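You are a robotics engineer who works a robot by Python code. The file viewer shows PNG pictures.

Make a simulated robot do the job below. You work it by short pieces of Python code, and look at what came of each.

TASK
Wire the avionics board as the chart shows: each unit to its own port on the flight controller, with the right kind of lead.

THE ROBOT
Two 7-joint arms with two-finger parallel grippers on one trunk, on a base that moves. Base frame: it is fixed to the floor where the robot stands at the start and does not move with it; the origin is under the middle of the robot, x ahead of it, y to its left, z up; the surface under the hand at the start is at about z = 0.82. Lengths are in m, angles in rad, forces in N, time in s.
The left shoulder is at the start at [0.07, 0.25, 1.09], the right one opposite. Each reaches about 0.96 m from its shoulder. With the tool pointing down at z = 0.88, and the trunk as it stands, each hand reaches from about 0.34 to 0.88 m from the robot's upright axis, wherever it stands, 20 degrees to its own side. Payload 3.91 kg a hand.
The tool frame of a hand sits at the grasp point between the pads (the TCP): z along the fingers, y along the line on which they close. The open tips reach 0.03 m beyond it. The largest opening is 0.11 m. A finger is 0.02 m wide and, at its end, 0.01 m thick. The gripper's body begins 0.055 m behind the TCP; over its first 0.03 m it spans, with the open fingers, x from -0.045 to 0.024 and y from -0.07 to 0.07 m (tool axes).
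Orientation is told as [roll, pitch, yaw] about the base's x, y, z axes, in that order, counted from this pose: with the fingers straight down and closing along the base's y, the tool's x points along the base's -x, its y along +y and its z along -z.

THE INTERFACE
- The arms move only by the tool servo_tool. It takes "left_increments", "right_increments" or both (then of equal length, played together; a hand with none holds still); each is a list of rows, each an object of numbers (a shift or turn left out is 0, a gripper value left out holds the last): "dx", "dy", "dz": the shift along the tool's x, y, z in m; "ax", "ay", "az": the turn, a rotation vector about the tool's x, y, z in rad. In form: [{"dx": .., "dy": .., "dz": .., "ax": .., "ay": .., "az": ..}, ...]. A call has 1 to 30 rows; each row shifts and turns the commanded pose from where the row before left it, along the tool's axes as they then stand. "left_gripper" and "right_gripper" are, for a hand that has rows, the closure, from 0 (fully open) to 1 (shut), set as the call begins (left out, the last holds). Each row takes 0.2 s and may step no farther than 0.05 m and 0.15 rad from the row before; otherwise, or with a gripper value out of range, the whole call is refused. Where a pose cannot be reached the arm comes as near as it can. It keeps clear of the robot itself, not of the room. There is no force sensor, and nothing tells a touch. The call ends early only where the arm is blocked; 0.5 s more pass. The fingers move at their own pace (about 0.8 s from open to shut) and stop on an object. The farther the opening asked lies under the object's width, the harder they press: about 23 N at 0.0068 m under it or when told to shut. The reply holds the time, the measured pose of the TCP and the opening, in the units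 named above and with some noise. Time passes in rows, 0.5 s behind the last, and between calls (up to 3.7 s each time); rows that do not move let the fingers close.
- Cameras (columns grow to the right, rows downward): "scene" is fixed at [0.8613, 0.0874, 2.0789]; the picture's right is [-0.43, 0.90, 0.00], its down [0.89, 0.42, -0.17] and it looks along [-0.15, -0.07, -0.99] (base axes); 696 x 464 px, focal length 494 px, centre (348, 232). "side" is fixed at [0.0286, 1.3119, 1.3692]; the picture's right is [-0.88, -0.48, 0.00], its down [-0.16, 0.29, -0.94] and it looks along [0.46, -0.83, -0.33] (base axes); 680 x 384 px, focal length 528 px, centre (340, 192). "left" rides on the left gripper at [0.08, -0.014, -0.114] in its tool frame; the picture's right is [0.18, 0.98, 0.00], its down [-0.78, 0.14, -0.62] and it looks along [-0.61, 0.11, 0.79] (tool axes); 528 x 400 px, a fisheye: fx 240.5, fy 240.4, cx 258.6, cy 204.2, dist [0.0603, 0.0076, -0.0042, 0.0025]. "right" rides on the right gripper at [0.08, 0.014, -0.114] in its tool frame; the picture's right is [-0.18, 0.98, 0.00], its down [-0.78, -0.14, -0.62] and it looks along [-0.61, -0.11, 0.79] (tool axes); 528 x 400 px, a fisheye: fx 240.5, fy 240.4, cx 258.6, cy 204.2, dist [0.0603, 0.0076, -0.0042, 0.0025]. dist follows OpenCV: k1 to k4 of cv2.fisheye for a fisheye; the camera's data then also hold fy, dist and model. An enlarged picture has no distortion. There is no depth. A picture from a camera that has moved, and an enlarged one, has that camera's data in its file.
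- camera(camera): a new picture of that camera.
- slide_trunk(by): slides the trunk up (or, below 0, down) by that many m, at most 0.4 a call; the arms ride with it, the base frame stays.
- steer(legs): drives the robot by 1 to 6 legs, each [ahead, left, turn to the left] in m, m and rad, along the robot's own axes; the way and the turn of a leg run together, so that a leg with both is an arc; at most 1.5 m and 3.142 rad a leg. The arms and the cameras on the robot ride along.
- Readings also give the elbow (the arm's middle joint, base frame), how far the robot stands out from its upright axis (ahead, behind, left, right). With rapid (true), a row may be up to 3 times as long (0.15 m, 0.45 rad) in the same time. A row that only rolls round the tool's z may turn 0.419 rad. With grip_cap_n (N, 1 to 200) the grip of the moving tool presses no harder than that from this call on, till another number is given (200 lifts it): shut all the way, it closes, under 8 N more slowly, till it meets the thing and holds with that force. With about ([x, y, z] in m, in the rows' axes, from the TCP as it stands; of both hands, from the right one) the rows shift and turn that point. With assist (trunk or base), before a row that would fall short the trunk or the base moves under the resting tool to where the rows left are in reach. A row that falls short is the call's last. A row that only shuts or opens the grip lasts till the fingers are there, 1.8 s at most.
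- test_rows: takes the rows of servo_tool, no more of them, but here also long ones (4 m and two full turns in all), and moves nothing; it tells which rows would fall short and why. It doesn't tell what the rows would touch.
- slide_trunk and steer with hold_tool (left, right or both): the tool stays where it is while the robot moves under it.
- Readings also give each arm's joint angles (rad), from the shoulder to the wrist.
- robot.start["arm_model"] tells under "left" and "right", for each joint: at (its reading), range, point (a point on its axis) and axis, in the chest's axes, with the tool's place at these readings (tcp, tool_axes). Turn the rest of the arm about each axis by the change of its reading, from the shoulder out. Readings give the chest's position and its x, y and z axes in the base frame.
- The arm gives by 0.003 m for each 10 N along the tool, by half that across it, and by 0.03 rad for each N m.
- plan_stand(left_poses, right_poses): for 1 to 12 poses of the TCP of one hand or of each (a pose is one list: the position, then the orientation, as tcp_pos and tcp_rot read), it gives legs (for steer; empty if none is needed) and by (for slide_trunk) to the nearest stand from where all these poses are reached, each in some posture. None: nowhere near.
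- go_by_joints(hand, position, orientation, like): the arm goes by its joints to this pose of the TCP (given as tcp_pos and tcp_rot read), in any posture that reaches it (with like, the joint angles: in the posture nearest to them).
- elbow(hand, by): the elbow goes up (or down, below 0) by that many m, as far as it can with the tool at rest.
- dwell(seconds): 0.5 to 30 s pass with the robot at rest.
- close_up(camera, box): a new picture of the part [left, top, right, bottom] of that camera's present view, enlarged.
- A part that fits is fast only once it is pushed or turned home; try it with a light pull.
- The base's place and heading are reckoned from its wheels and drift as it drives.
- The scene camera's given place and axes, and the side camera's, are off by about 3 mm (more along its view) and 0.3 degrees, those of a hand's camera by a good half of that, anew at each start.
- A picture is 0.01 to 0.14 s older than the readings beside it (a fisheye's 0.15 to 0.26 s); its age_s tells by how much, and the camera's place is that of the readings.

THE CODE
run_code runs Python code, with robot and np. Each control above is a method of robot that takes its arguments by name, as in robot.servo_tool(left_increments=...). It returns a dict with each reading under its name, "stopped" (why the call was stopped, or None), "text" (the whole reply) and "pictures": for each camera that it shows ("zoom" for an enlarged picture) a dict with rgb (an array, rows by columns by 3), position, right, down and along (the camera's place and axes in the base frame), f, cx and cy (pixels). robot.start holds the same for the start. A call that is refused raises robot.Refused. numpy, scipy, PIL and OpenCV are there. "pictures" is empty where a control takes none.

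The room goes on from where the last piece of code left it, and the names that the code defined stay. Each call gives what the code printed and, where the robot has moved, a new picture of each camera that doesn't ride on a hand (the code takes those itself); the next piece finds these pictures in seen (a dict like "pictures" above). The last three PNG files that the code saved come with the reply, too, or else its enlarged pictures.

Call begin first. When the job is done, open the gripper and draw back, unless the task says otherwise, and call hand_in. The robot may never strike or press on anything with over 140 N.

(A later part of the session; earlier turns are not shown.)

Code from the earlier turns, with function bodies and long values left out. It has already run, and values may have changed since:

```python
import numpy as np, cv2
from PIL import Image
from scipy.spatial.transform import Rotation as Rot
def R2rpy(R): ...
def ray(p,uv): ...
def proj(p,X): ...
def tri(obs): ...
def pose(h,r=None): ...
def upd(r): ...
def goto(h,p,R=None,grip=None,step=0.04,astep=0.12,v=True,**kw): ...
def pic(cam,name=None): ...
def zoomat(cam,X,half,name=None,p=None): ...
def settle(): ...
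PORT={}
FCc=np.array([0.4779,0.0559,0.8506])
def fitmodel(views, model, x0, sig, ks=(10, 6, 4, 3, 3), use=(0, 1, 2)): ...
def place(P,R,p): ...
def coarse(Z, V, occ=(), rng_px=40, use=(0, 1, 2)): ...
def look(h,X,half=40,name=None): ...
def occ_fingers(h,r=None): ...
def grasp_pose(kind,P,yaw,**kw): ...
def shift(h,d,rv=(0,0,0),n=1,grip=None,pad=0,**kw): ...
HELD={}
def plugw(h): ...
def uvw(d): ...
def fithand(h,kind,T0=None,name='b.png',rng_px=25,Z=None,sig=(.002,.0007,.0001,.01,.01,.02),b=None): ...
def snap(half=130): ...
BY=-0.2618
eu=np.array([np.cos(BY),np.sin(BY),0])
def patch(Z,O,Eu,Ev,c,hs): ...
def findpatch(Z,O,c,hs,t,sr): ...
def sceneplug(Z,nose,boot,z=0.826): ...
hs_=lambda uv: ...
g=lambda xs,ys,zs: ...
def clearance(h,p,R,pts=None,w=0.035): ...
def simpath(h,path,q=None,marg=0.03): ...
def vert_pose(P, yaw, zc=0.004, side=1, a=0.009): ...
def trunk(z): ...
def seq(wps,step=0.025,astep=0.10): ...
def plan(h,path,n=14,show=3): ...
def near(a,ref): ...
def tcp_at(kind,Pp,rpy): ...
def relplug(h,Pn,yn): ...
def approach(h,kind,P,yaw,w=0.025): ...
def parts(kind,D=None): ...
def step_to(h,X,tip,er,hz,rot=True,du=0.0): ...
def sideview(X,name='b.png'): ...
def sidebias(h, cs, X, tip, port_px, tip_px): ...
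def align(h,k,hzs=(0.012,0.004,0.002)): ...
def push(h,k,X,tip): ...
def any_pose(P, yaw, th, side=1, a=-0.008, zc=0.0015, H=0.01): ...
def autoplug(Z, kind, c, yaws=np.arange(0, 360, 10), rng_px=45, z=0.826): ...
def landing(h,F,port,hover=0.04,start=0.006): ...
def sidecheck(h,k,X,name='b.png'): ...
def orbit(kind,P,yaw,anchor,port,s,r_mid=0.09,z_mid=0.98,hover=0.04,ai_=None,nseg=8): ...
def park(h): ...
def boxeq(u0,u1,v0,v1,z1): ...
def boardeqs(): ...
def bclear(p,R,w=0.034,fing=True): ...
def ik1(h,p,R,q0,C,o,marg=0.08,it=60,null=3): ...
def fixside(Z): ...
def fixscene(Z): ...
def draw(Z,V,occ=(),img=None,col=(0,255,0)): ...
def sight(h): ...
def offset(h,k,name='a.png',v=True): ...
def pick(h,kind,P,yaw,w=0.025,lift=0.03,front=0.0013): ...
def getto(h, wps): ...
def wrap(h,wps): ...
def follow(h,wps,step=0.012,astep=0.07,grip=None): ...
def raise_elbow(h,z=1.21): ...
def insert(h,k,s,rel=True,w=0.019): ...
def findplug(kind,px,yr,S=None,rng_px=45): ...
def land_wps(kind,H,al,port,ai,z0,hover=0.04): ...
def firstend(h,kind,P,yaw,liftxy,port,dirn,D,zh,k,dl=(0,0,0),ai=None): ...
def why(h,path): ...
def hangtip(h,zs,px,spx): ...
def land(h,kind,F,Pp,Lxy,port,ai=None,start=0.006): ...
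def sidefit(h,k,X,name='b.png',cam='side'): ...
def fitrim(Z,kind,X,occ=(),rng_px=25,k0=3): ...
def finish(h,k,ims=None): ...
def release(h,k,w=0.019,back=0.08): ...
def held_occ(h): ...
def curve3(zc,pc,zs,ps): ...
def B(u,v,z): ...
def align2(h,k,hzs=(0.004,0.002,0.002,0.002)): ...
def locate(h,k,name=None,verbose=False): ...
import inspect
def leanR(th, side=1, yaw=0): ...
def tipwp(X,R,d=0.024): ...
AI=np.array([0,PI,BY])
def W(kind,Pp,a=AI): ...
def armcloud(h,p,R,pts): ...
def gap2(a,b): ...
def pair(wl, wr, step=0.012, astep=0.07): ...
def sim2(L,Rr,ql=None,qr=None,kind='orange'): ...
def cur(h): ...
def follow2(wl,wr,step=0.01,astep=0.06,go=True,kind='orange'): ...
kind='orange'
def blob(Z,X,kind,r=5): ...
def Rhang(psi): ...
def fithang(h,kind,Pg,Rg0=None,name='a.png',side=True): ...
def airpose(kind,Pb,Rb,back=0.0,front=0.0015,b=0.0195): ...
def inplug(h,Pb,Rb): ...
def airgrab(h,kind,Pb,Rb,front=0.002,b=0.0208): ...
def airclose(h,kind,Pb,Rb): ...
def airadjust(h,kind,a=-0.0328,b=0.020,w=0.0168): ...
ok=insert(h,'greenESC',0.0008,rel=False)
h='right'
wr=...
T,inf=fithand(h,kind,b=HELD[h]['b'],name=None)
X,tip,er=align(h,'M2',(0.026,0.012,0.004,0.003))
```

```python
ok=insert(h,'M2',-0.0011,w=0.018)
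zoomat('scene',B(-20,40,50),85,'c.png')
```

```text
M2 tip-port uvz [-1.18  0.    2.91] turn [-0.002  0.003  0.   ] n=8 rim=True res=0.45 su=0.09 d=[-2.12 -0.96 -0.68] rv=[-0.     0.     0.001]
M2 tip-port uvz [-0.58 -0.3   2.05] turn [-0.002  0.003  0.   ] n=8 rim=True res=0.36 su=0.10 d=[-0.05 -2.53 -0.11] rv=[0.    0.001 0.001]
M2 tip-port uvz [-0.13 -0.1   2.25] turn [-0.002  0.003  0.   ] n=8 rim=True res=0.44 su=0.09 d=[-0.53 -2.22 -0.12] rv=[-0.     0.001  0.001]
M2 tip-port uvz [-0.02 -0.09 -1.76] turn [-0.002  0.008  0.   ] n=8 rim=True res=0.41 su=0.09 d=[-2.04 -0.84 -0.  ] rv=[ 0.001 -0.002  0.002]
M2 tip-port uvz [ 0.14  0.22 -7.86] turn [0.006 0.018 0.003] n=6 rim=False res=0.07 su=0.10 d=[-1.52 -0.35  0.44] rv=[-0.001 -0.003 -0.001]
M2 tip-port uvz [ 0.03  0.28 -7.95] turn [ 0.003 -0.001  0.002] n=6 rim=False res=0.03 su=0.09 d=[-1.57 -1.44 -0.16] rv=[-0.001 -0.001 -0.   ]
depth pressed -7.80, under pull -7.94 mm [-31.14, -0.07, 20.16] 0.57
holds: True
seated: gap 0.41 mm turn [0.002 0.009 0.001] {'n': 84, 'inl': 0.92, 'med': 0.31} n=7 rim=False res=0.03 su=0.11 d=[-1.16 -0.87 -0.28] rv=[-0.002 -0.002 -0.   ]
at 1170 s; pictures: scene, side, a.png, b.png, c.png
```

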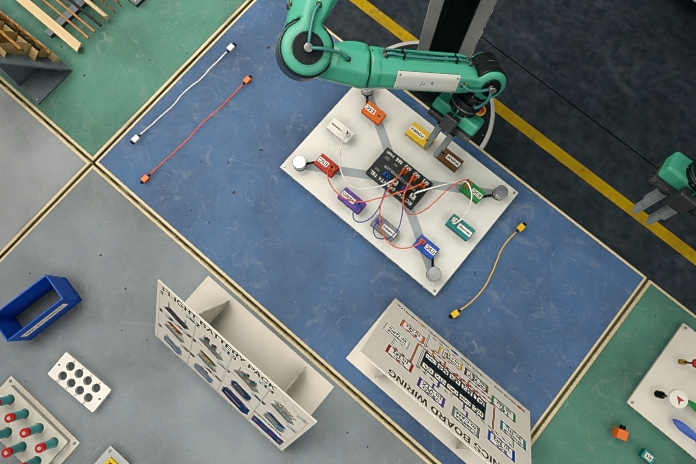

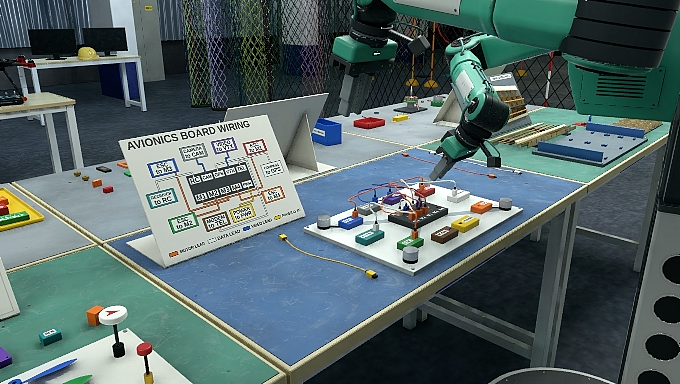

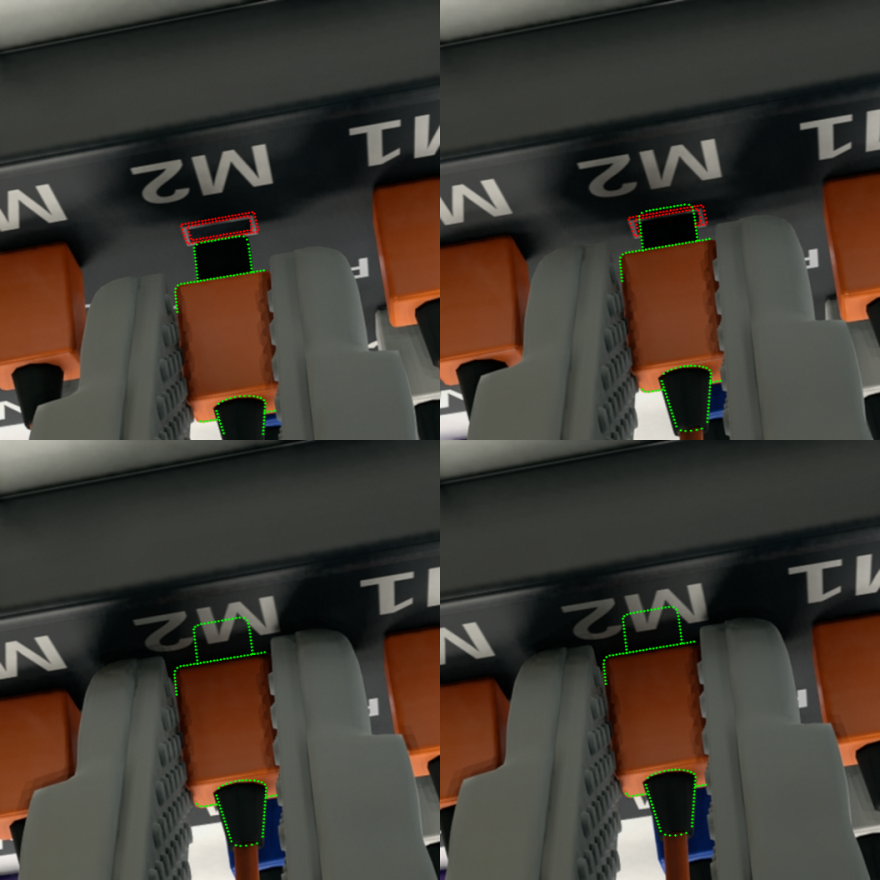

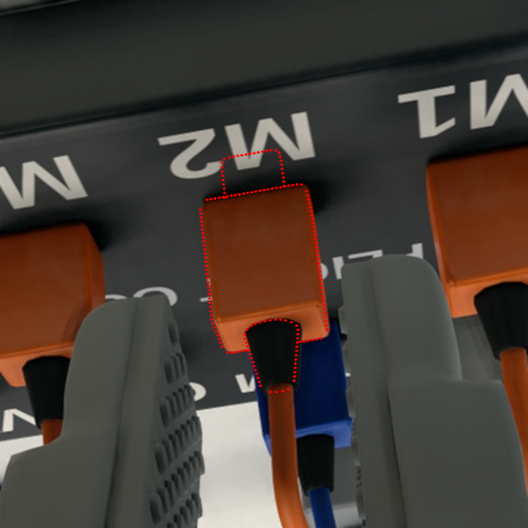

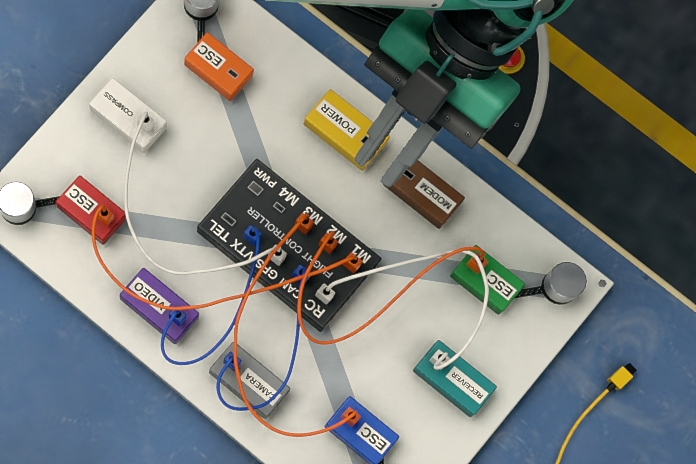

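```python
park('right')
kind='white'; S=pic('scene')
Pw2,yw2=findplug('white',(136,138),(-45,5),S)
Pw1,yw1=findplug('white',(231,47),(140,195),S)
HA=np.array([0.53,0.02,1.32]); aR=AI+[0,0,0.15]; m_=PORT['modem']; print(uvw(m_-FCc),uvw(PORT['TEL']-FCc))
for P,yaw,Q in ((Pw1,yw1,Pw2),(Pw2,yw2,Pw1)):
    pt,Rt=grasp_pose(kind,P,yaw); ap=R2rpy(Rt)
    if ap[2]>2.0: ap[2]-=2*np.pi
    preR=[(pt+[0.0,0.03,0.3],ap*[1,0.6,1]),(pt+[0,0,0.035],ap),(pt,ap),(pt+[0,0,0.03],ap)]
    midR=[(np.r_[(P+Q)[:2]/2,1.04],ap*[1,0.5,1]),(np.r_[Q[:2]*0.85+P[:2]*0.15,1.23],np.array([0,-0.1,ap[2]*0.7])),(np.array([0.6,-0.35,1.35]),np.array([0,-0.45,ap[2]*0.2])),W(kind,HA,aR)]
    postR=[W(kind,B(30,-110,300),AI+[0,0,0.5]),W(kind,B(-20,-130,120),AI+[0,0,0.5]),W(kind,B(40,40,180),AI+[0,0,0.3]),W(kind,PORT['TEL']+[0,0,0.1]),W(kind,PORT['TEL'])]
    print(P,ap); resR=plan('right',seq(preR+midR+postR))
    if not resR: why('right',seq(preR+midR+postR))
HB=HA+[0.028,0,-0.29]
wlL=[W(kind,HB+[-0.02,0.25,0.05]),W(kind,HB-0.08*eu),W(kind,HB),W(kind,B(-60,50,150)),W(kind,m_+[0,0,0.06]),W(kind,m_),W(kind,m_+[-0.02,0,0.04])]
resL=plan('left',seq(wlL))
if not resL: why('left',seq(wlL))
```

```text
right at [ 0.45   -0.4704  1.1985] err mm [ 0.  -0.4 -1.5] rot err [ 0.004 -0.004  0.003] q [ 1.86  1.6  -1.78  2.21  1.38 -1.44  0.88] w 0.0178
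white [ 0.6831 -0.6255  0.826 ] -15
white [ 0.3237 -0.5148  0.826 ] 161
[-125.1    42.71   -0.5 ] [ 20.13 -57.95   0.  ]
[ 0.3237 -0.5148  0.826 ] [-0.      0.9599 -0.3316]
start [ 1.27  1.53 -1.4   1.91  1.9  -1.89  0.75] {'ok': True, 'margin': np.float64(0.12), 'elbow': np.float64(1.2), 'clear': np.float64(0.216), 'q': array([ 1.2 ,  0.16, -2.09,  1.8 ,  0.52, -1.5 ,  2.26])}
start [ 1.72  1.53 -1.86  1.91 -1.23  1.87 -2.39] {'ok': True, 'margin': np.float64(0.11), 'elbow': np.float64(1.23), 'clear': np.float64(0.216), 'q': array([ 1.27,  0.11, -2.18,  1.8 , -2.56,  1.45, -0.8 ])}
start [ 2.3   1.51 -2.47  1.91 -1.21  1.84 -2.41] {'ok': True, 'margin': np.float64(0.11), 'elbow': np.float64(1.23), 'clear': np.float64(0.216), 'q': array([ 1.27,  0.11, -2.18,  1.8 , -2.56,  1.45, -0.8 ])}
[ 0.6831 -0.6255  0.826 ] [ 0.      0.9599 -3.4034]
   [ 1.46  1.31 -1.56  1.55 -1.92  0.98  0.62] {'ok': False, 'at': '65/105', 'q': array([-0.97,  2.54,  1.32,  2.02, -1.62,  1.54, -1.41])} [ 0.5429 -0.1173  1.351 ]
   [ 1.63  1.3  -1.78  1.55 -1.88  0.93  0.64] {'ok': False, 'at': '65/105', 'q': array([-0.97,  2.54,  1.32,  2.02, -1.62,  1.54, -1.41])} [ 0.5429 -0.1173  1.351 ]
start [ 1.22  1.21 -1.47  2.28  0.84 -1.09  0.96] {'ok': True, 'margin': np.float64(0.09), 'elbow': np.float64(1.15), 'clear': np.float64(0.238), 'q': array([ 0.84,  0.78, -1.94,  2.36, -0.06, -1.41,  1.62])}
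start [ 2.03  1.07 -2.41  2.28  0.8  -0.81  1.28] {'ok': True, 'margin': np.float64(0.09), 'elbow': np.float64(1.16), 'clear': np.float64(0.238), 'q': array([ 0.88,  0.77, -1.98,  2.36, -0.05, -1.41,  1.65])}
start [ 0.91  1.17 -1.11  2.28  0.84 -1.18  0.86] {'ok': True, 'margin': np.float64(0.09), 'elbow': np.float64(1.13), 'clear': np.float64(0.238), 'q': array([ 0.76,  0.8 , -1.85,  2.36, -0.07, -1.4 ,  1.55])}
at 1176 s; pictures: scene, side, a.png
```

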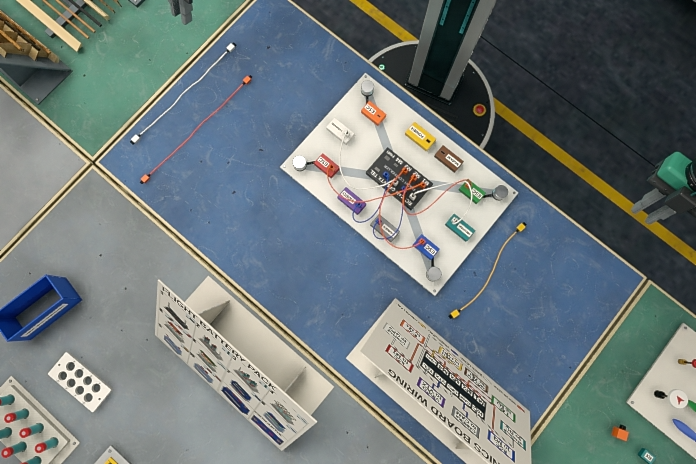

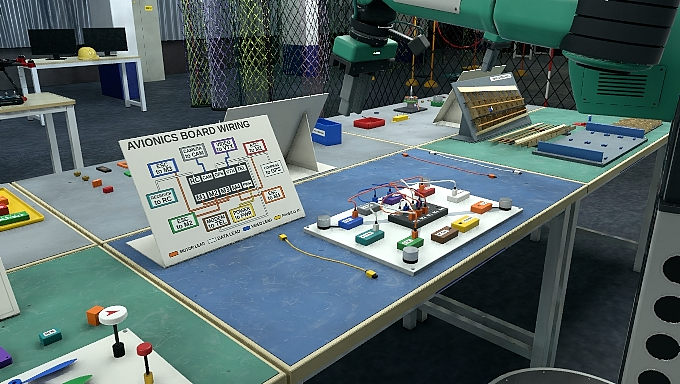

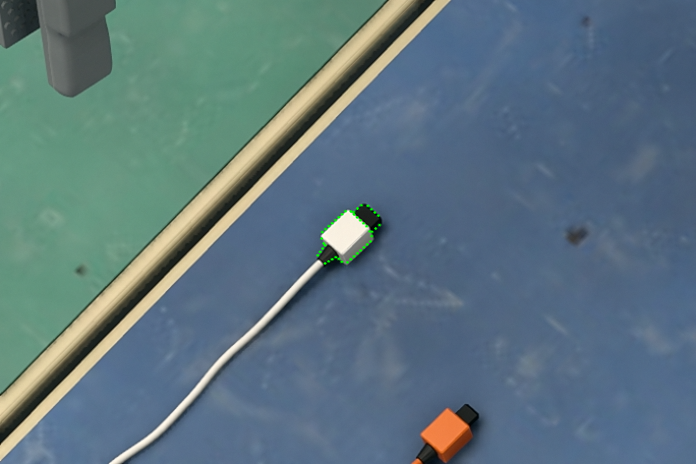

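```python
getto('left',wlL)
P,yaw,Q=Pw1,yw1,Pw2
pt,Rt=grasp_pose(kind,P,yaw); ap=R2rpy(Rt)
preR=[(pt+[0.05,0.03,0.3],ap*[1,0.6,1]),(pt+[0,0,0.035],ap),(pt,ap),(pt+[0,0,0.03],ap)]
midR=[(np.r_[(P+Q)[:2]/2,1.04],ap*[1,0.5,1]),(np.r_[Q[:2]*0.88+P[:2]*0.12,1.22],np.array([0,-0.1,ap[2]*0.7])),(np.array([0.6,-0.35,1.35]),np.array([0,-0.45,ap[2]*0.2])),W(kind,HA,aR)]
h='right'; getto(h,preR+midR+postR)
P,yaw,inf=approach(h,kind,P,yaw)
assert inf['inl']>0.6
P,yaw=pick(h,kind,P,yaw,front=0.0013)
```

```text
by rows {'ok': True, 'margin': np.float64(0.09), 'elbow': np.float64(1.15), 'clear': np.float64(0.238), 'q': array([ 0.87,  0.77, -1.98,  2.36, -0.05, -1.41,  1.65])}
left at [0.5171 0.2758 1.1099] err mm [-0.2  0.2 -1.7] rot err [0.003 0.003 0.005] q [ 1.44  1.22 -1.71  2.29  0.83 -1.03  1.02] w 0.0202
by rows {'ok': True, 'margin': np.float64(0.11), 'elbow': np.float64(1.2), 'clear': np.float64(0.216), 'q': array([ 1.2 ,  0.15, -2.09,  1.8 ,  0.52, -1.5 ,  2.26])}
right at [ 0.4037 -0.4961  1.1472] err mm [ 0.1 -1.  -0.3] rot err [-0.001  0.007 -0.002] q [ 1.69  1.42 -1.85  1.79  1.93 -1.86  0.73] w 0.0178
hover [ 0.3219 -0.5164  0.8266] 2.843 {'n': 142, 'inl': 0.9, 'med': 0.23, 'tilt': [-0.0, 0.0]}
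low [ 0.323  -0.5163  0.8271] 2.846 {'n': 164, 'inl': 0.85, 'med': 0.29, 'tilt': [-0.0, 0.0]}
  tcp in plug [-31.37   0.77  21.89] a at contact depth -30.52 0.86
  tcp in plug [-31.77  -0.9   19.72] a at contact depth -31.98 0.85
  tcp in plug [-32.12  -0.14  19.94] a at contact depth -32.22 0.85
width 0.0131
in hand {'n': 100, 'inl': 0.83, 'med': 0.26, 'tcp_in_plug': [-31.41, 0.08, 20.15], 'rot': [0.002, 0.003, 0.002]} 0.0131
free-range fit [-31.34, 0.1, 20.02]
at 1191 s; pictures: scene, side, a.png, b.png
```

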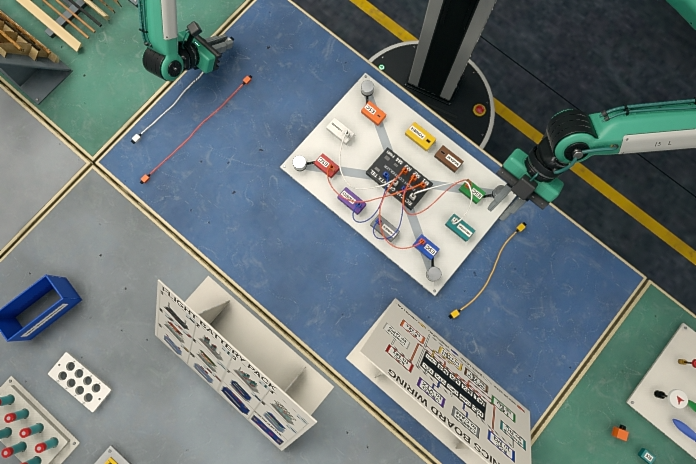

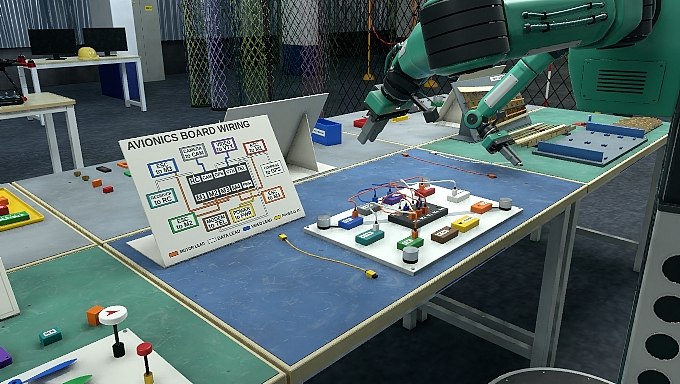

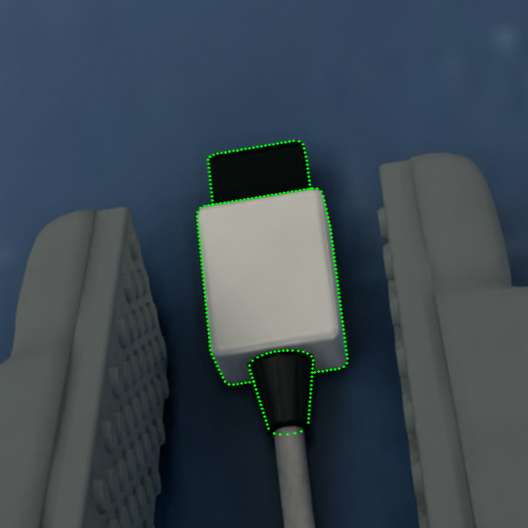

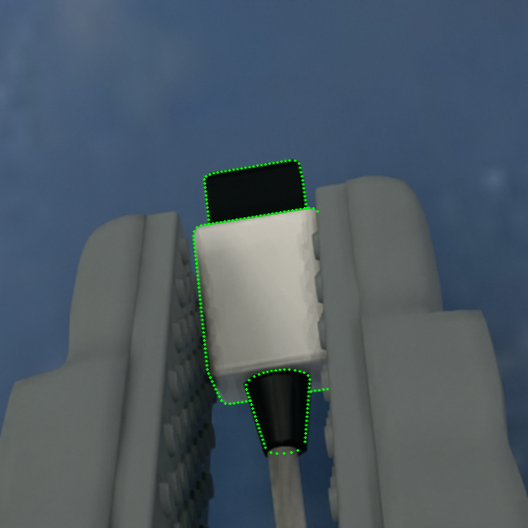

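```python
follow(h,midR[:2]); follow(h,midR[2:],0.008); upd(robot.dwell(seconds=4))
HB=plugw('right')[0]+[0.028,0,-0.29]
wl=[W(kind,HB-0.09*eu+[0,0.1,0.02]),W(kind,HB-0.09*eu)]
follow2(wl,[cur('right')]*2,go=False); follow('left',wl,0.015,grip=1-0.04/0.11); upd(robot.dwell(seconds=2))
L=look('left',HB,60,'a.png'); zs=zoomat('side',HB,25,'b.png')
```

```text
right at [ 0.6405 -0.6116  1.221 ] err mm [0.5 0.7 1. ] rot err [-0.007 -0.    -0.001] q [ 1.76  1.15 -1.71  1.22  1.6  -1.53  0.3 ] w 0.0131
right at [0.5104 0.0231 1.355 ] err mm [1.7 0.7 3.4] rot err [0.009 0.001 0.   ] q [ 2.01  0.27 -1.58  1.98  1.41 -1.64  1.8 ] w 0.0131
{'ok': True, 'gap': np.float64(0.107), 'gap_at': '22/26', 'span': array([0.347, 0.334, 0.322, 0.313, 0.306, 0.301, 0.297, 0.295, 0.296, 0.297]), 'margin': {'left': np.float64(0.09), 'right': np.float64(0.43)}, 'ql': array([ 1.3 ,  0.54, -1.77,  2.29,  0.56, -1.48,  1.6 ]), 'qr': array([ 2.23,  0.25, -1.8 ,  1.97,  1.54, -1.41,  1.82])}
left at [0.4508 0.0503 1.0675] err mm [0.1 0.3 2.4] rot err [ 0.001 -0.     0.001] q [ 1.24  0.55 -1.71  2.3   0.54 -1.51  1.55] w 0.04
at 1230 s; pictures: scene, side, a.png, b.png
```

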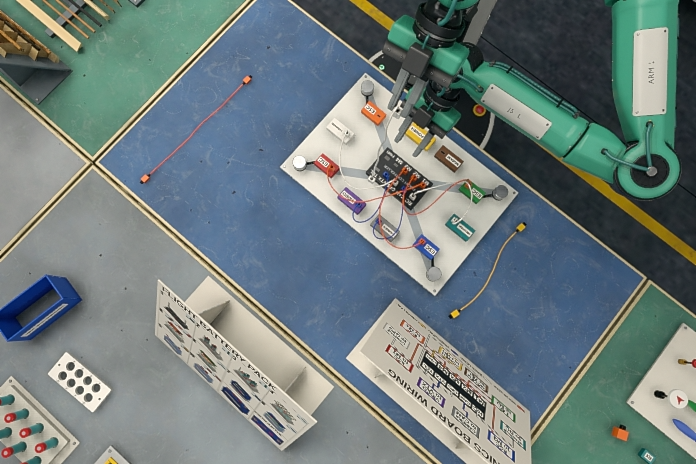

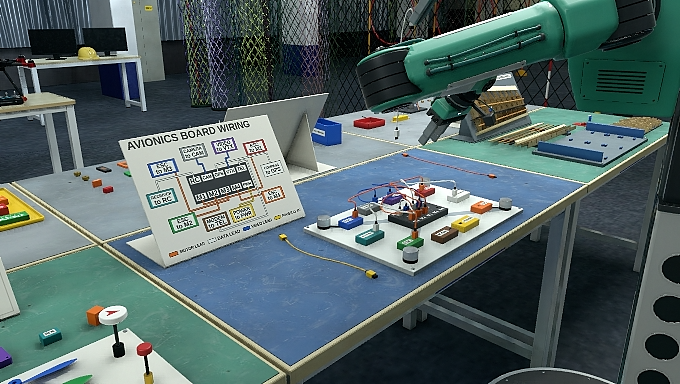

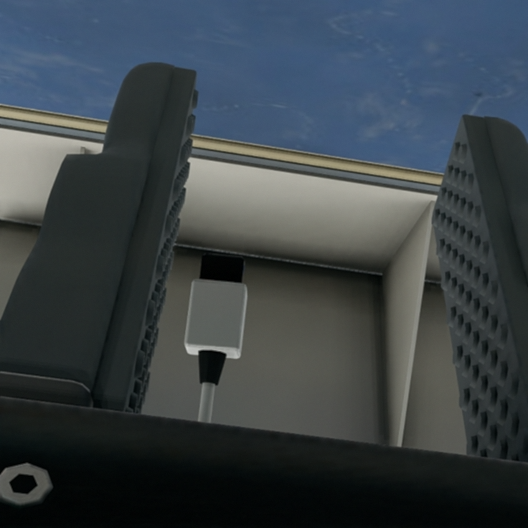

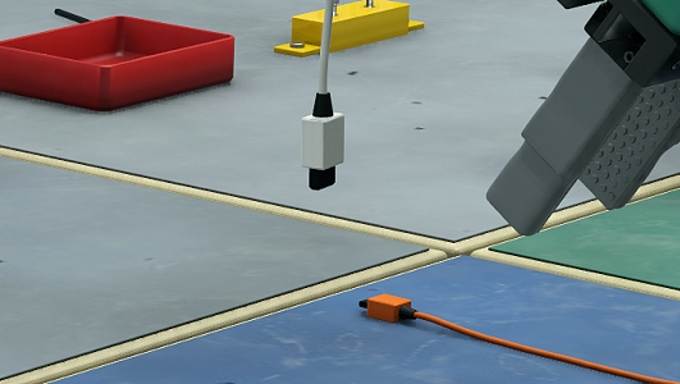

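```python
src=inspect.getsource(fithang).replace("    if Rn[:,2]@eu>0","    o,d=ray(Z,proj(Z,Pn)); k=(D@cs['right'])/(d@cs['right']); Pn=Pn+d*k*0.8\n    if Rn[:,2]@eu>0")
exec(src)
def fitnear(h,kind,Pb,Rb,name='a.png'):
    # hand camera only; the depth stays as measured before
    Z=look(h,Pb+[0,0,0.009],42); PT=parts(kind); occ=occ_fingers(h)
    sh,sc=coarse(Z,place(PT,Rb,Pb),occ,30); o,d=ray(Z,proj(Z,Pb)+sh); P1=o+d*((Pb-o)@Rb[:,2])/(d@Rb[:,2])
    def model(x,i): return place(PT,Rb@Rot.from_rotvec(x[2:]).as_matrix(),P1+Rb[:,0]*x[0]+Rb[:,1]*x[1])
    x,inf=fitmodel([(Z,occ)],model,np.zeros(5),[.002,.002,.05,.003,.02],ks=(6,4,3,3))
    if name: Image.fromarray(draw(Z,model(x,0),occ)).save(name)
    Pn=P1+Rb[:,0]*x[0]+Rb[:,1]*x[1]; print('near fit: moved',np.round(Rb.T@(Pn-Pb)*1000,1),np.round(x[2:],3),inf); return Pn
def airgrab(h,kind,Pb,Rb,front=0.002,b=0.020):
    o='right' if h=='left' else 'left'
    w=[(p,R2rpy(R)) for p,R in (airpose(kind,Pb,Rb,bk,front,b) for bk in (0.06,0.02,0.0))]
    follow2(*((w,[cur(o)]*3) if h=='left' else ([cur(o)]*3,w)),go=False,kind=kind); follow(h,w[:2],0.012); settle()
    p,R=airpose(kind,Pb,Rb,0.0,front,b); goto(h,p,R,grip=1-0.028/0.11,step=0.006); settle()
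    for it in range(3):
        Pn=fitnear(h,kind,Pb,Rb); print(inplug(h,Pn,Rb))
        p,R=airpose(kind,Pn,Rb,0.0,front,b); d=p-pose(h)[0]; e=Rb.T@d
        if abs(e[0])<0.0007 and abs(e[1])<0.001 and abs(e[2])<0.0012 or it==2: break
        shift(h,d*0.8,pad=2)
    zoomat('side',Pb+[0,0,0.01],18,'c.png')
    return Pn,Rb
c,e=tri([(L,(216,318)),(fixside(zs),(323,142))]); print(c,e)
h='left'
Pb,Rb=fithang(h,kind,c-[0,0,0.009],Rhang(0),'b.png')
Pb,Rb=airgrab(h,kind,Pb,Rb)
```

```text
[0.5664 0.0076 1.0448] [array([ 0.5, -2.2]), array([-0.2, -1.7])]
hanging at [0.5661 0.0075 1.0365] turn about u,v,z [-0.027  0.011  0.113] side view offset mm (right,down) [-1.4  0.6] {'n': 381, 'inl': 0.73, 'med': 0.75}
{'ok': True, 'gap': np.float64(0.068), 'gap_at': '11/12', 'span': array([0.293, 0.291, 0.29 , 0.288, 0.287, 0.286, 0.286, 0.286, 0.286, 0.287, 0.288, 0.289, 0.289]), 'margin': {'left': np.float64(0.24), 'right': np.float64(0.43)}, 'ql': array([ 1.37,  0.42, -1.73,  1.99,  0.69, -1.37,  1.57]), 'qr': array([ 2.22,  0.25, -1.79,  1.97,  1.53, -1.41,  1.82])}
left at [0.528  0.0124 1.0694] err mm [ 1.  -1.8 -0.2] rot err [ 0.     0.001 -0.   ] q [ 1.27  0.44 -1.64  2.06  0.64 -1.47  1.54] w 0.04
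left at [0.5446 0.0113 1.0696] err mm [-2.2  0.1  0.2] rot err [0.001 0.001 0.003] w 0.0282
near fit: moved [ 0.2 -0.1  0. ] [-0.003  0.001 -0.018] {'n': 165, 'inl': 0.81, 'med': 0.4}
(array([-32.96,   0.36,  21.8 ]), array([-0.003, -0.002, -0.001]))
near fit: moved [ 1.   1.2 -0. ] [-0.021  0.002 -0.018] {'n': 171, 'inl': 0.72, 'med': 0.77}
(array([-32.39,   0.11,  18.19]), array([-0.003, -0.002, -0.001]))
near fit: moved [0.9 0.2 0. ] [-0.006  0.002 -0.018] {'n': 167, 'inl': 0.78, 'med': 0.48}
(array([-33.17,  -0.39,  21.66]), array([-0.001, -0.001, -0.001]))
at 1235 s; pictures: scene, side, b.png, a.png, c.png
```

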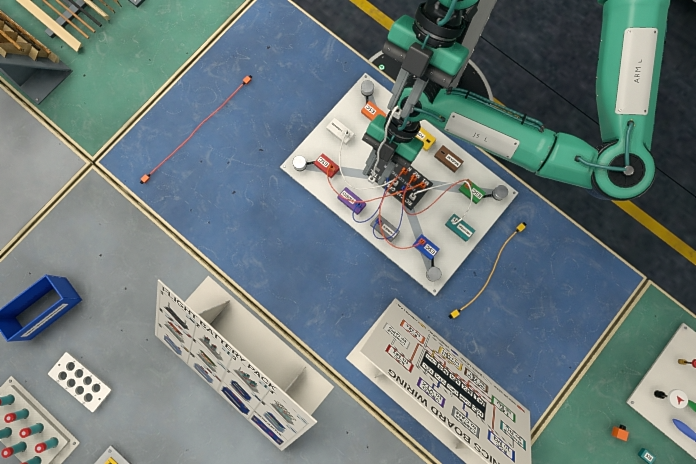

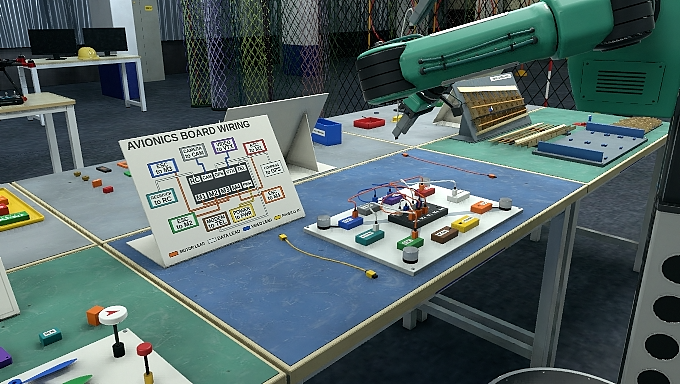

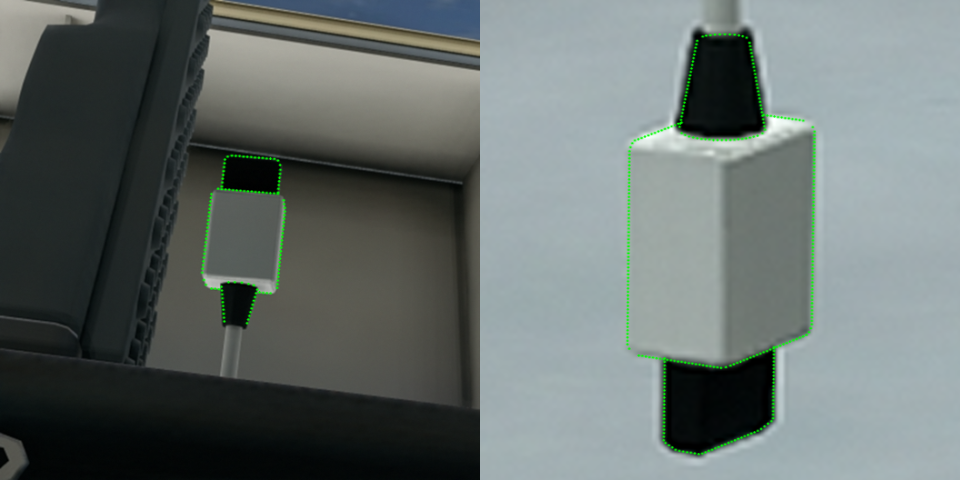

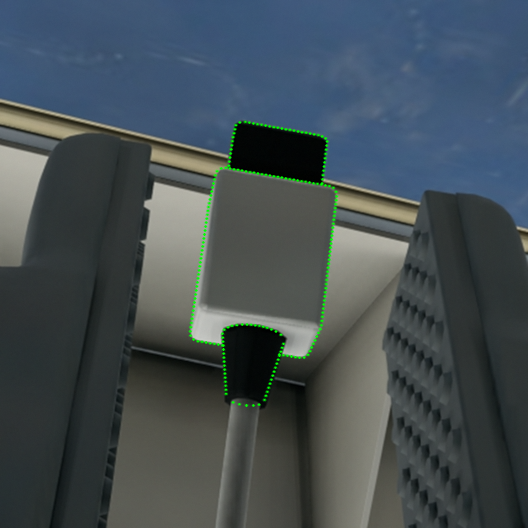

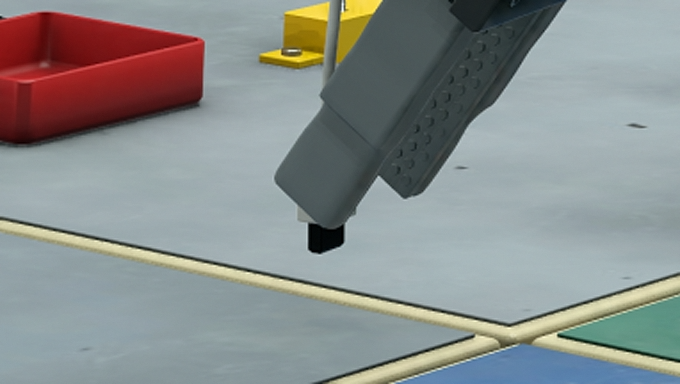

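```python
airclose(h,kind,Pb,Rb)
```

```text
0.013
{'n': 100, 'inl': 0.92, 'med': 0.29, 'tcp_in_plug': [-33.39, -0.17, 22.3], 'rot': [-0.005, 0.013, -0.016]}
at 1237 s; pictures: scene, side, b.png, c.png
```

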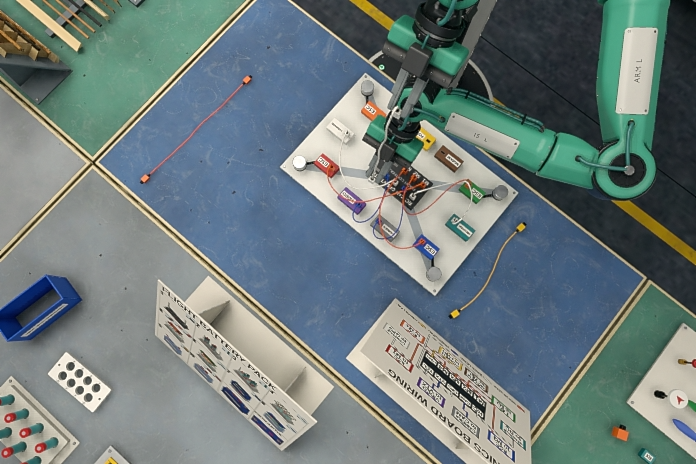

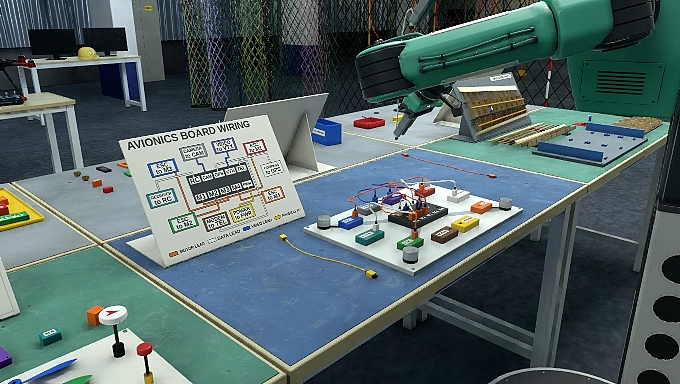

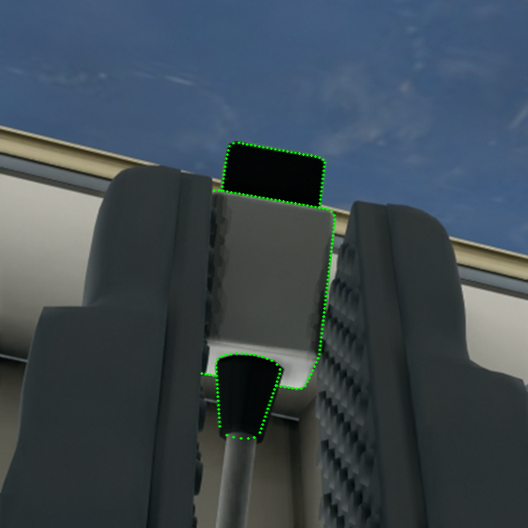

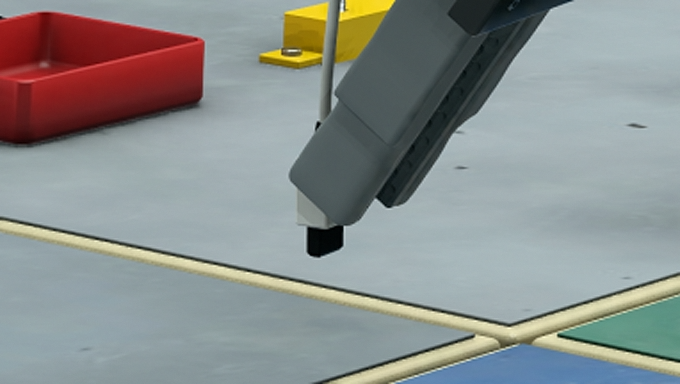

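```python
aR=AI+[0,0,0.6]
wl=[W(kind,B(40,10,195),AI+[0,0,0.05]),W(kind,B(-20,40,170)),W(kind,B(-80,45,115)),W(kind,B(-122,43,60)),W(kind,m_+[0,0,0.035])]
wr=[W(kind,B(50,-90,420),AI+[0,0,0.35]),W(kind,B(25,-110,330),aR),W(kind,B(-10,-120,240),aR),W(kind,B(-40,-125,160),aR),W(kind,B(-40,-120,135),aR)]
follow2(wl,wr,kind=kind); settle()
T,inf=fithand(h,kind,b=HELD[h]['b'],name=None); print(inf); HELD[h]['T']=T
X,tip,er=align(h,'modem',(0.012,0.005,0.004))
s=sidefit(h,'modem',X)
zoomat('scene',B(-60,0,50),85,'c.png')
```

```text
{'ok': True, 'gap': np.float64(0.062), 'gap_at': '8/42', 'span': array([0.283, 0.257, 0.243, 0.229, 0.223, 0.22 , 0.218, 0.214, 0.21 , 0.209]), 'margin': {'left': np.float64(0.11), 'right': np.float64(0.06)}, 'ql': array([ 0.91,  0.77, -1.98,  2.31, -0.03, -1.35,  1.65]), 'qr': array([ 1.3 ,  0.51, -2.02,  2.38,  0.37, -1.44,  1.75])}
left [0.3478 0.1367 0.915 ] [ 0.4  1.6 -1.7] [ 0.92  0.78 -1.99  2.33 -0.03 -1.36  1.66]
right [ 0.3863 -0.057   1.0162] [-1.7 -0.2 -0.7] [ 1.38  0.47 -2.09  2.39  0.39 -1.44  1.84]
{'n': 100, 'inl': 0.93, 'med': 0.25, 'tcp_in_plug': [-33.43, -0.13, 22.29], 'rot': [-0.003, -0.001, -0.015]}
modem tip-port uvz [ 0.78  3.04 25.35] turn [-0.014  0.002 -0.   ] n=5 rim=True res=0.02 su=0.32 d=[-0.18 -1.61 -1.8 ] rv=[-0.001  0.     0.001]
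modem tip-port uvz [ 0.1   0.11 11.08] turn [-0.002 -0.002  0.   ] n=5 rim=True res=0.02 su=0.34 d=[-1.06 -1.26 -0.85] rv=[-0.001  0.     0.001]
modem tip-port uvz [0.46 0.15 4.87] turn [-0.002 -0.002 -0.002] n=5 rim=True res=0.02 su=0.35 d=[-0.76 -1.45 -0.34] rv=[-0.001  0.    -0.001]
modem tip-port uvz [ 0.12 -0.09  4.13] turn [0.003 0.006 0.001] n=5 rim=True res=0.02 su=0.36 d=[-1.57  0.12  0.01] rv=[-0.001  0.     0.002]
side: along sight 1.3 mm -> tip-port [ 1.25 -0.    3.5 ] rim shift 18 -22 px per mm [-14.9   4.1]
at 1249 s; pictures: scene, side, a.png, b.png, c.png
```

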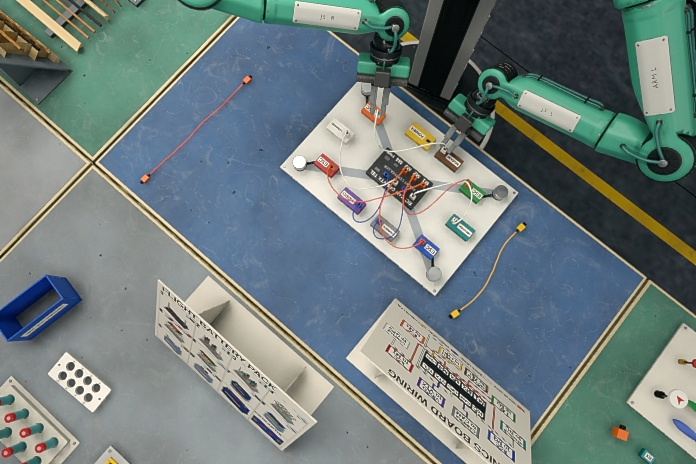

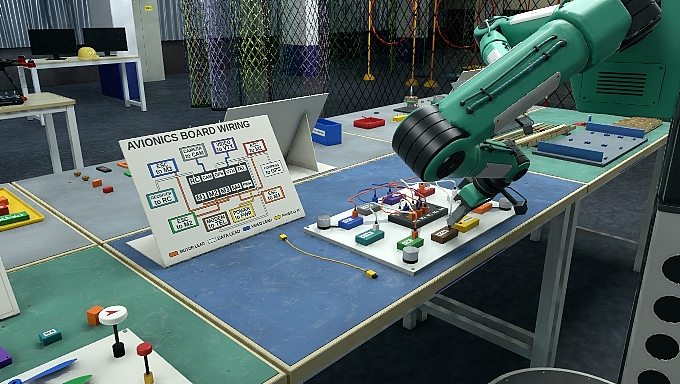

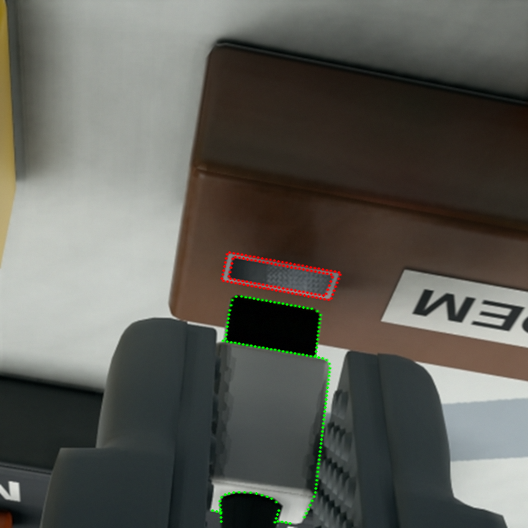

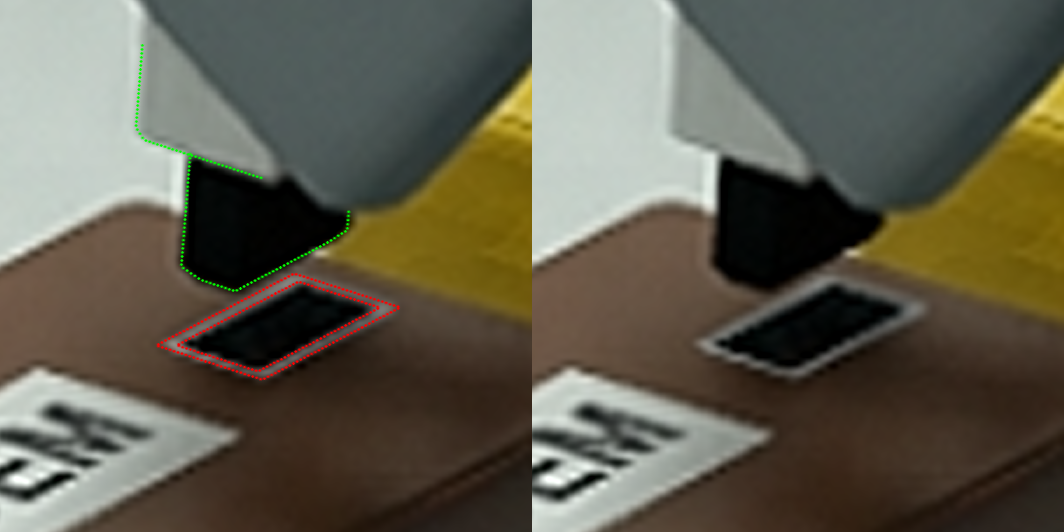

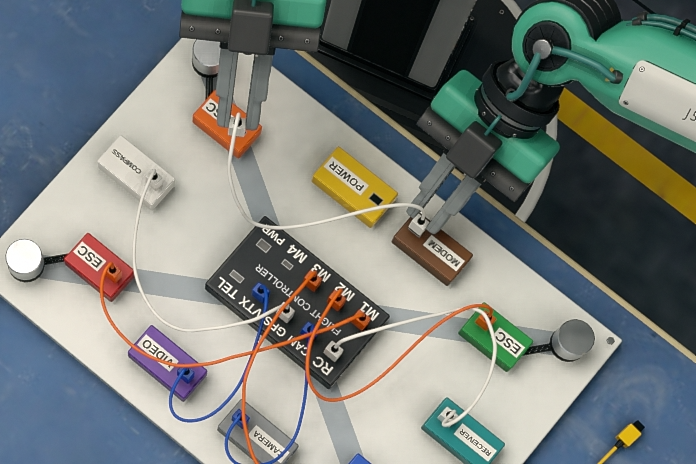

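```python
ok=insert(h,'modem',0.0013,rel=False)
if ok: release(h,'modem',w=0.02,back=0.02)
zoomat('side',m_+[0,0,0.02],30,'c.png')
```

```text
modem tip-port uvz [1.31 0.03 3.48] turn [0.003 0.006 0.   ] n=5 rim=True res=0.02 su=0.36 d=[-1.63  0.08  0.02] rv=[-0.001  0.     0.001]
modem tip-port uvz [0.06 0.12 1.7 ] turn [0.003 0.006 0.001] n=5 rim=True res=0.04 su=0.37 d=[ 0.49 -1.32  0.01] rv=[-0.002  0.001  0.002]
modem tip-port uvz [-0.37 -0.35 -1.53] turn [0.004 0.013 0.003] n=4 rim=True res=0.03 su=0.37 d=[-0.13 -1.63  0.2 ] rv=[-0.001  0.     0.002]
modem tip-port uvz [-0.4  -0.24 -7.97] turn [ 0.004  0.018 -0.002] n=2 rim=False res=0.00 su=1.18 d=[ 0.66 -1.37 -0.04] rv=[ 0. -0. -0.]
modem tip-port uvz [-0.67 -0.46 -7.79] turn [0.003 0.003 0.001] n=2 rim=False res=0.00 su=1.17 d=[-0.44 -0.48  0.23] rv=[ 0. -0.  0.]
depth pressed -8.19, under pull -8.19 mm [-33.28, -0.2, 22.31] 0.57
holds: True
seated: gap 0.16 mm turn [-0.009 -0.004 -0.021] {'n': 83, 'inl': 0.82, 'med': 0.64} n=4 rim=False res=0.02 su=0.58 d=[-0.55 -1.85  0.24] rv=[-0.     0.     0.001]
at 1259 s; pictures: scene, side, a.png, b.png, c.png
```

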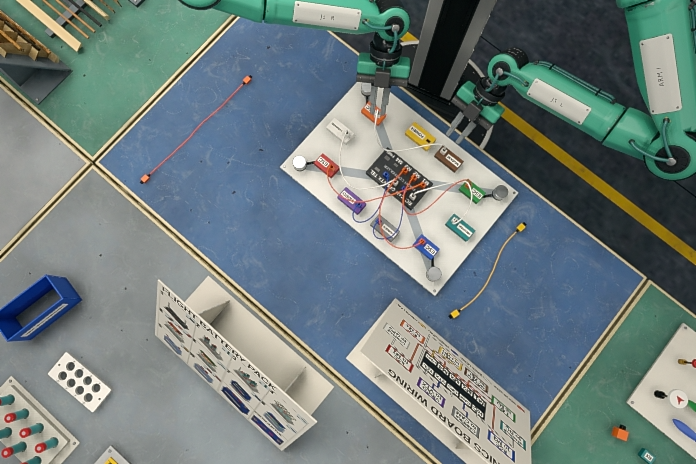

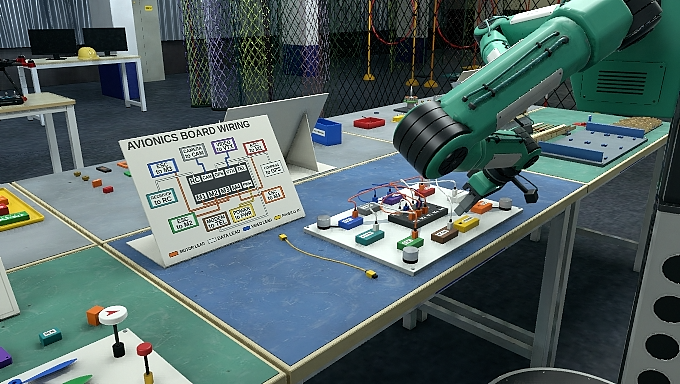

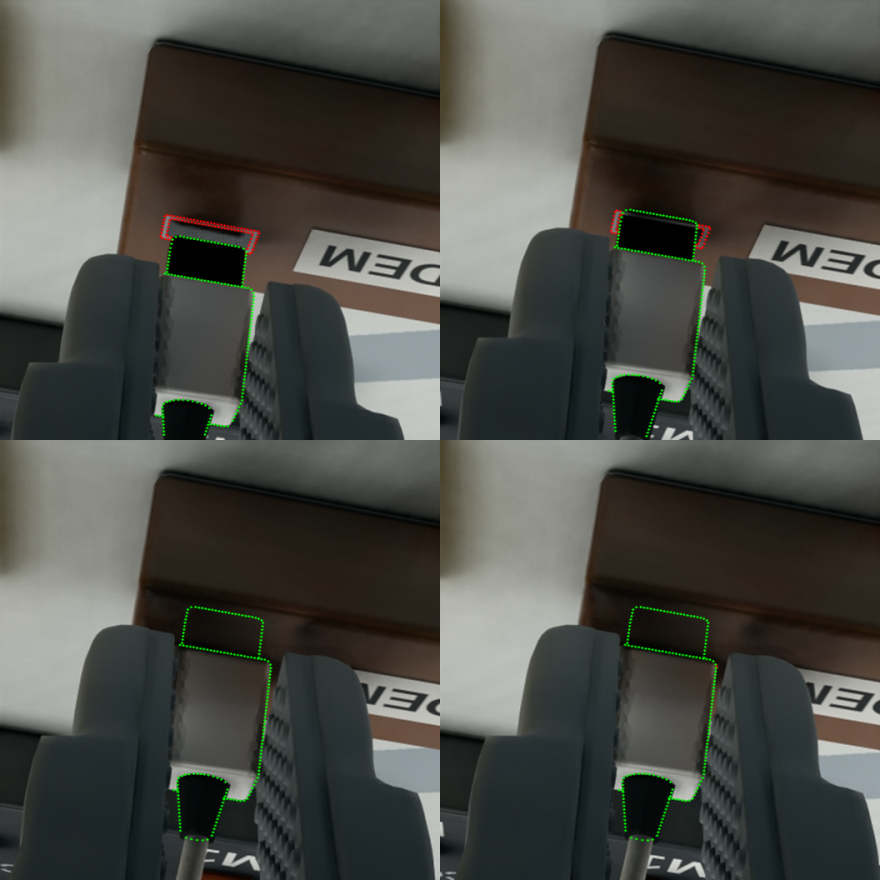

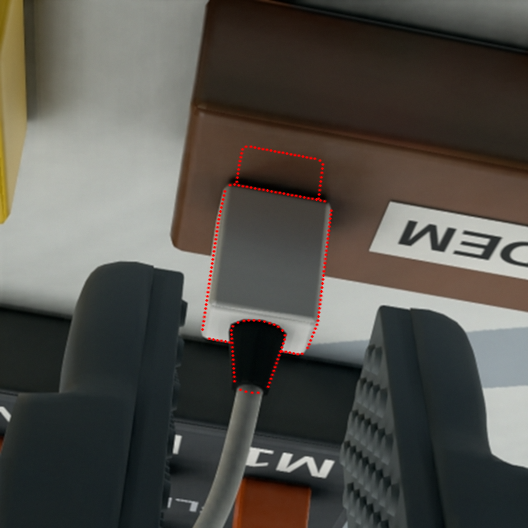

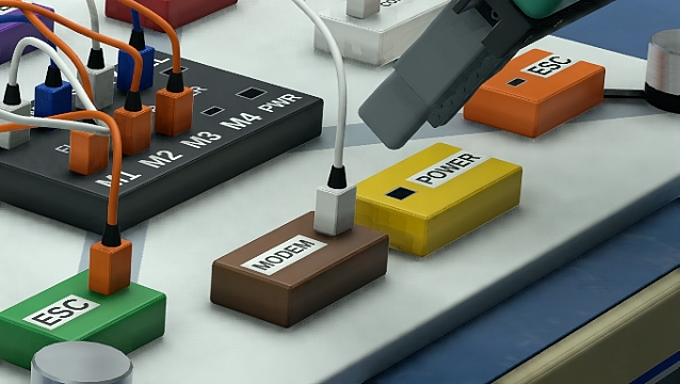

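```python
p=pose('left')[0]
wl=[(p+[0.0,0.01,0.04],np.array([0,-0.35,BY])),(np.array([0.33,0.25,1.02]),np.array([0,-0.1,BY])),(np.array([0.40,0.42,1.1]),np.array([0,-0.1,BY])),(np.array([0.45,0.50,1.22]),np.array([0,-0.3,BY]))]
follow2(wl,[cur('right')]*4,go=False,kind=kind)
follow('left',wl,0.015)
h='right'
wr=[W(kind,B(-30,-60,220),AI+[0,0,0.45]),W(kind,B(20,60,215),AI+[0,0,0.4]),W(kind,B(60,30,175),AI+[0,0,0.4]),W(kind,B(25,-50,125),AI+[0,0,0.2]),W(kind,B(15,-58,80),AI)]
follow(h,wr,0.008); settle()
zoomat('side',B(-20,0,70),60,'a.png'); zoomat('scene',B(-20,0,50),75,'b.png')
```

```text
{'ok': False, 'hand': 'left', 'at': '10/54', 'q': array([ 1.13,  0.95, -1.88,  2.48,  0.63, -1.36,  1.42]), 'p': array([0.3281, 0.2002, 0.9934])}
Traceback (most recent call last):
  File "code176", line 3, in <module>
    follow2(wl,[cur('right')]*4,go=False,kind=kind)
    ~~~~~~~^^^^^^^^^^^^^^^^^^^^^^^^^^^^^^^^^^^^^^^^
  File "code151", line 33, in follow2
    s=sim2(L,Rr,kind=kind); print(s); assert s['ok'] and s['gap']>0.012
                                             ^^^^^^^^^^^^^^^^^^^^^^^^^^
AssertionError
at 1259 s; pictures: none, as the robot has not moved
```

```python
wl=[(p+[0.01,0.01,0.04],np.array([0,-0.2,BY])),(np.array([0.37,0.25,1.0]),np.array([0,0.1,BY])),(np.array([0.43,0.42,1.08]),np.array([0,0,BY])),(np.array([0.45,0.50,1.22]),np.array([0,-0.3,BY]))]
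follow2(wl,[cur('right')]*4,go=False,kind=kind)
follow('left',wl,0.015)
h='right'
wr=[W(kind,B(-30,-60,220),AI+[0,0,0.45]),W(kind,B(20,60,215),AI+[0,0,0.4]),W(kind,B(60,30,175),AI+[0,0,0.4]),W(kind,B(25,-50,125),AI+[0,0,0.2]),W(kind,B(15,-58,80),AI)]
follow(h,wr,0.008); settle()
zoomat('side',B(-20,0,70),60,'a.png'); zoomat('scene',B(-20,0,50),75,'b.png')
```

```text
{'ok': True, 'gap': np.float64(0.082), 'gap_at': '6/56', 'span': array([0.214, 0.219, 0.269, 0.324, 0.382, 0.444, 0.495, 0.54 , 0.583]), 'margin': {'left': np.float64(0.11), 'right': np.float64(0.13)}, 'ql': array([ 1.64,  1.66, -1.52,  2.1 ,  1.57, -1.39,  0.18]), 'qr': array([ 1.28,  0.52, -1.99,  2.38,  0.37, -1.47,  1.73])}
left at [0.4492 0.5003 1.2194] err mm [-0.8  0.3 -0.6] rot err [-0.007  0.005  0.   ] q [ 1.57  1.67 -1.44  2.1   1.59 -1.39  0.18] w 0.0197
right at [0.456  0.0021 0.9618] err mm [-0.7  0.6 -0.1] rot err [-0.001 -0.002  0.001] q [ 1.23  0.22 -1.93  1.97  0.57 -1.68  2.17] w 0.0131
at 1281 s; pictures: scene, side, a.png, b.png
```

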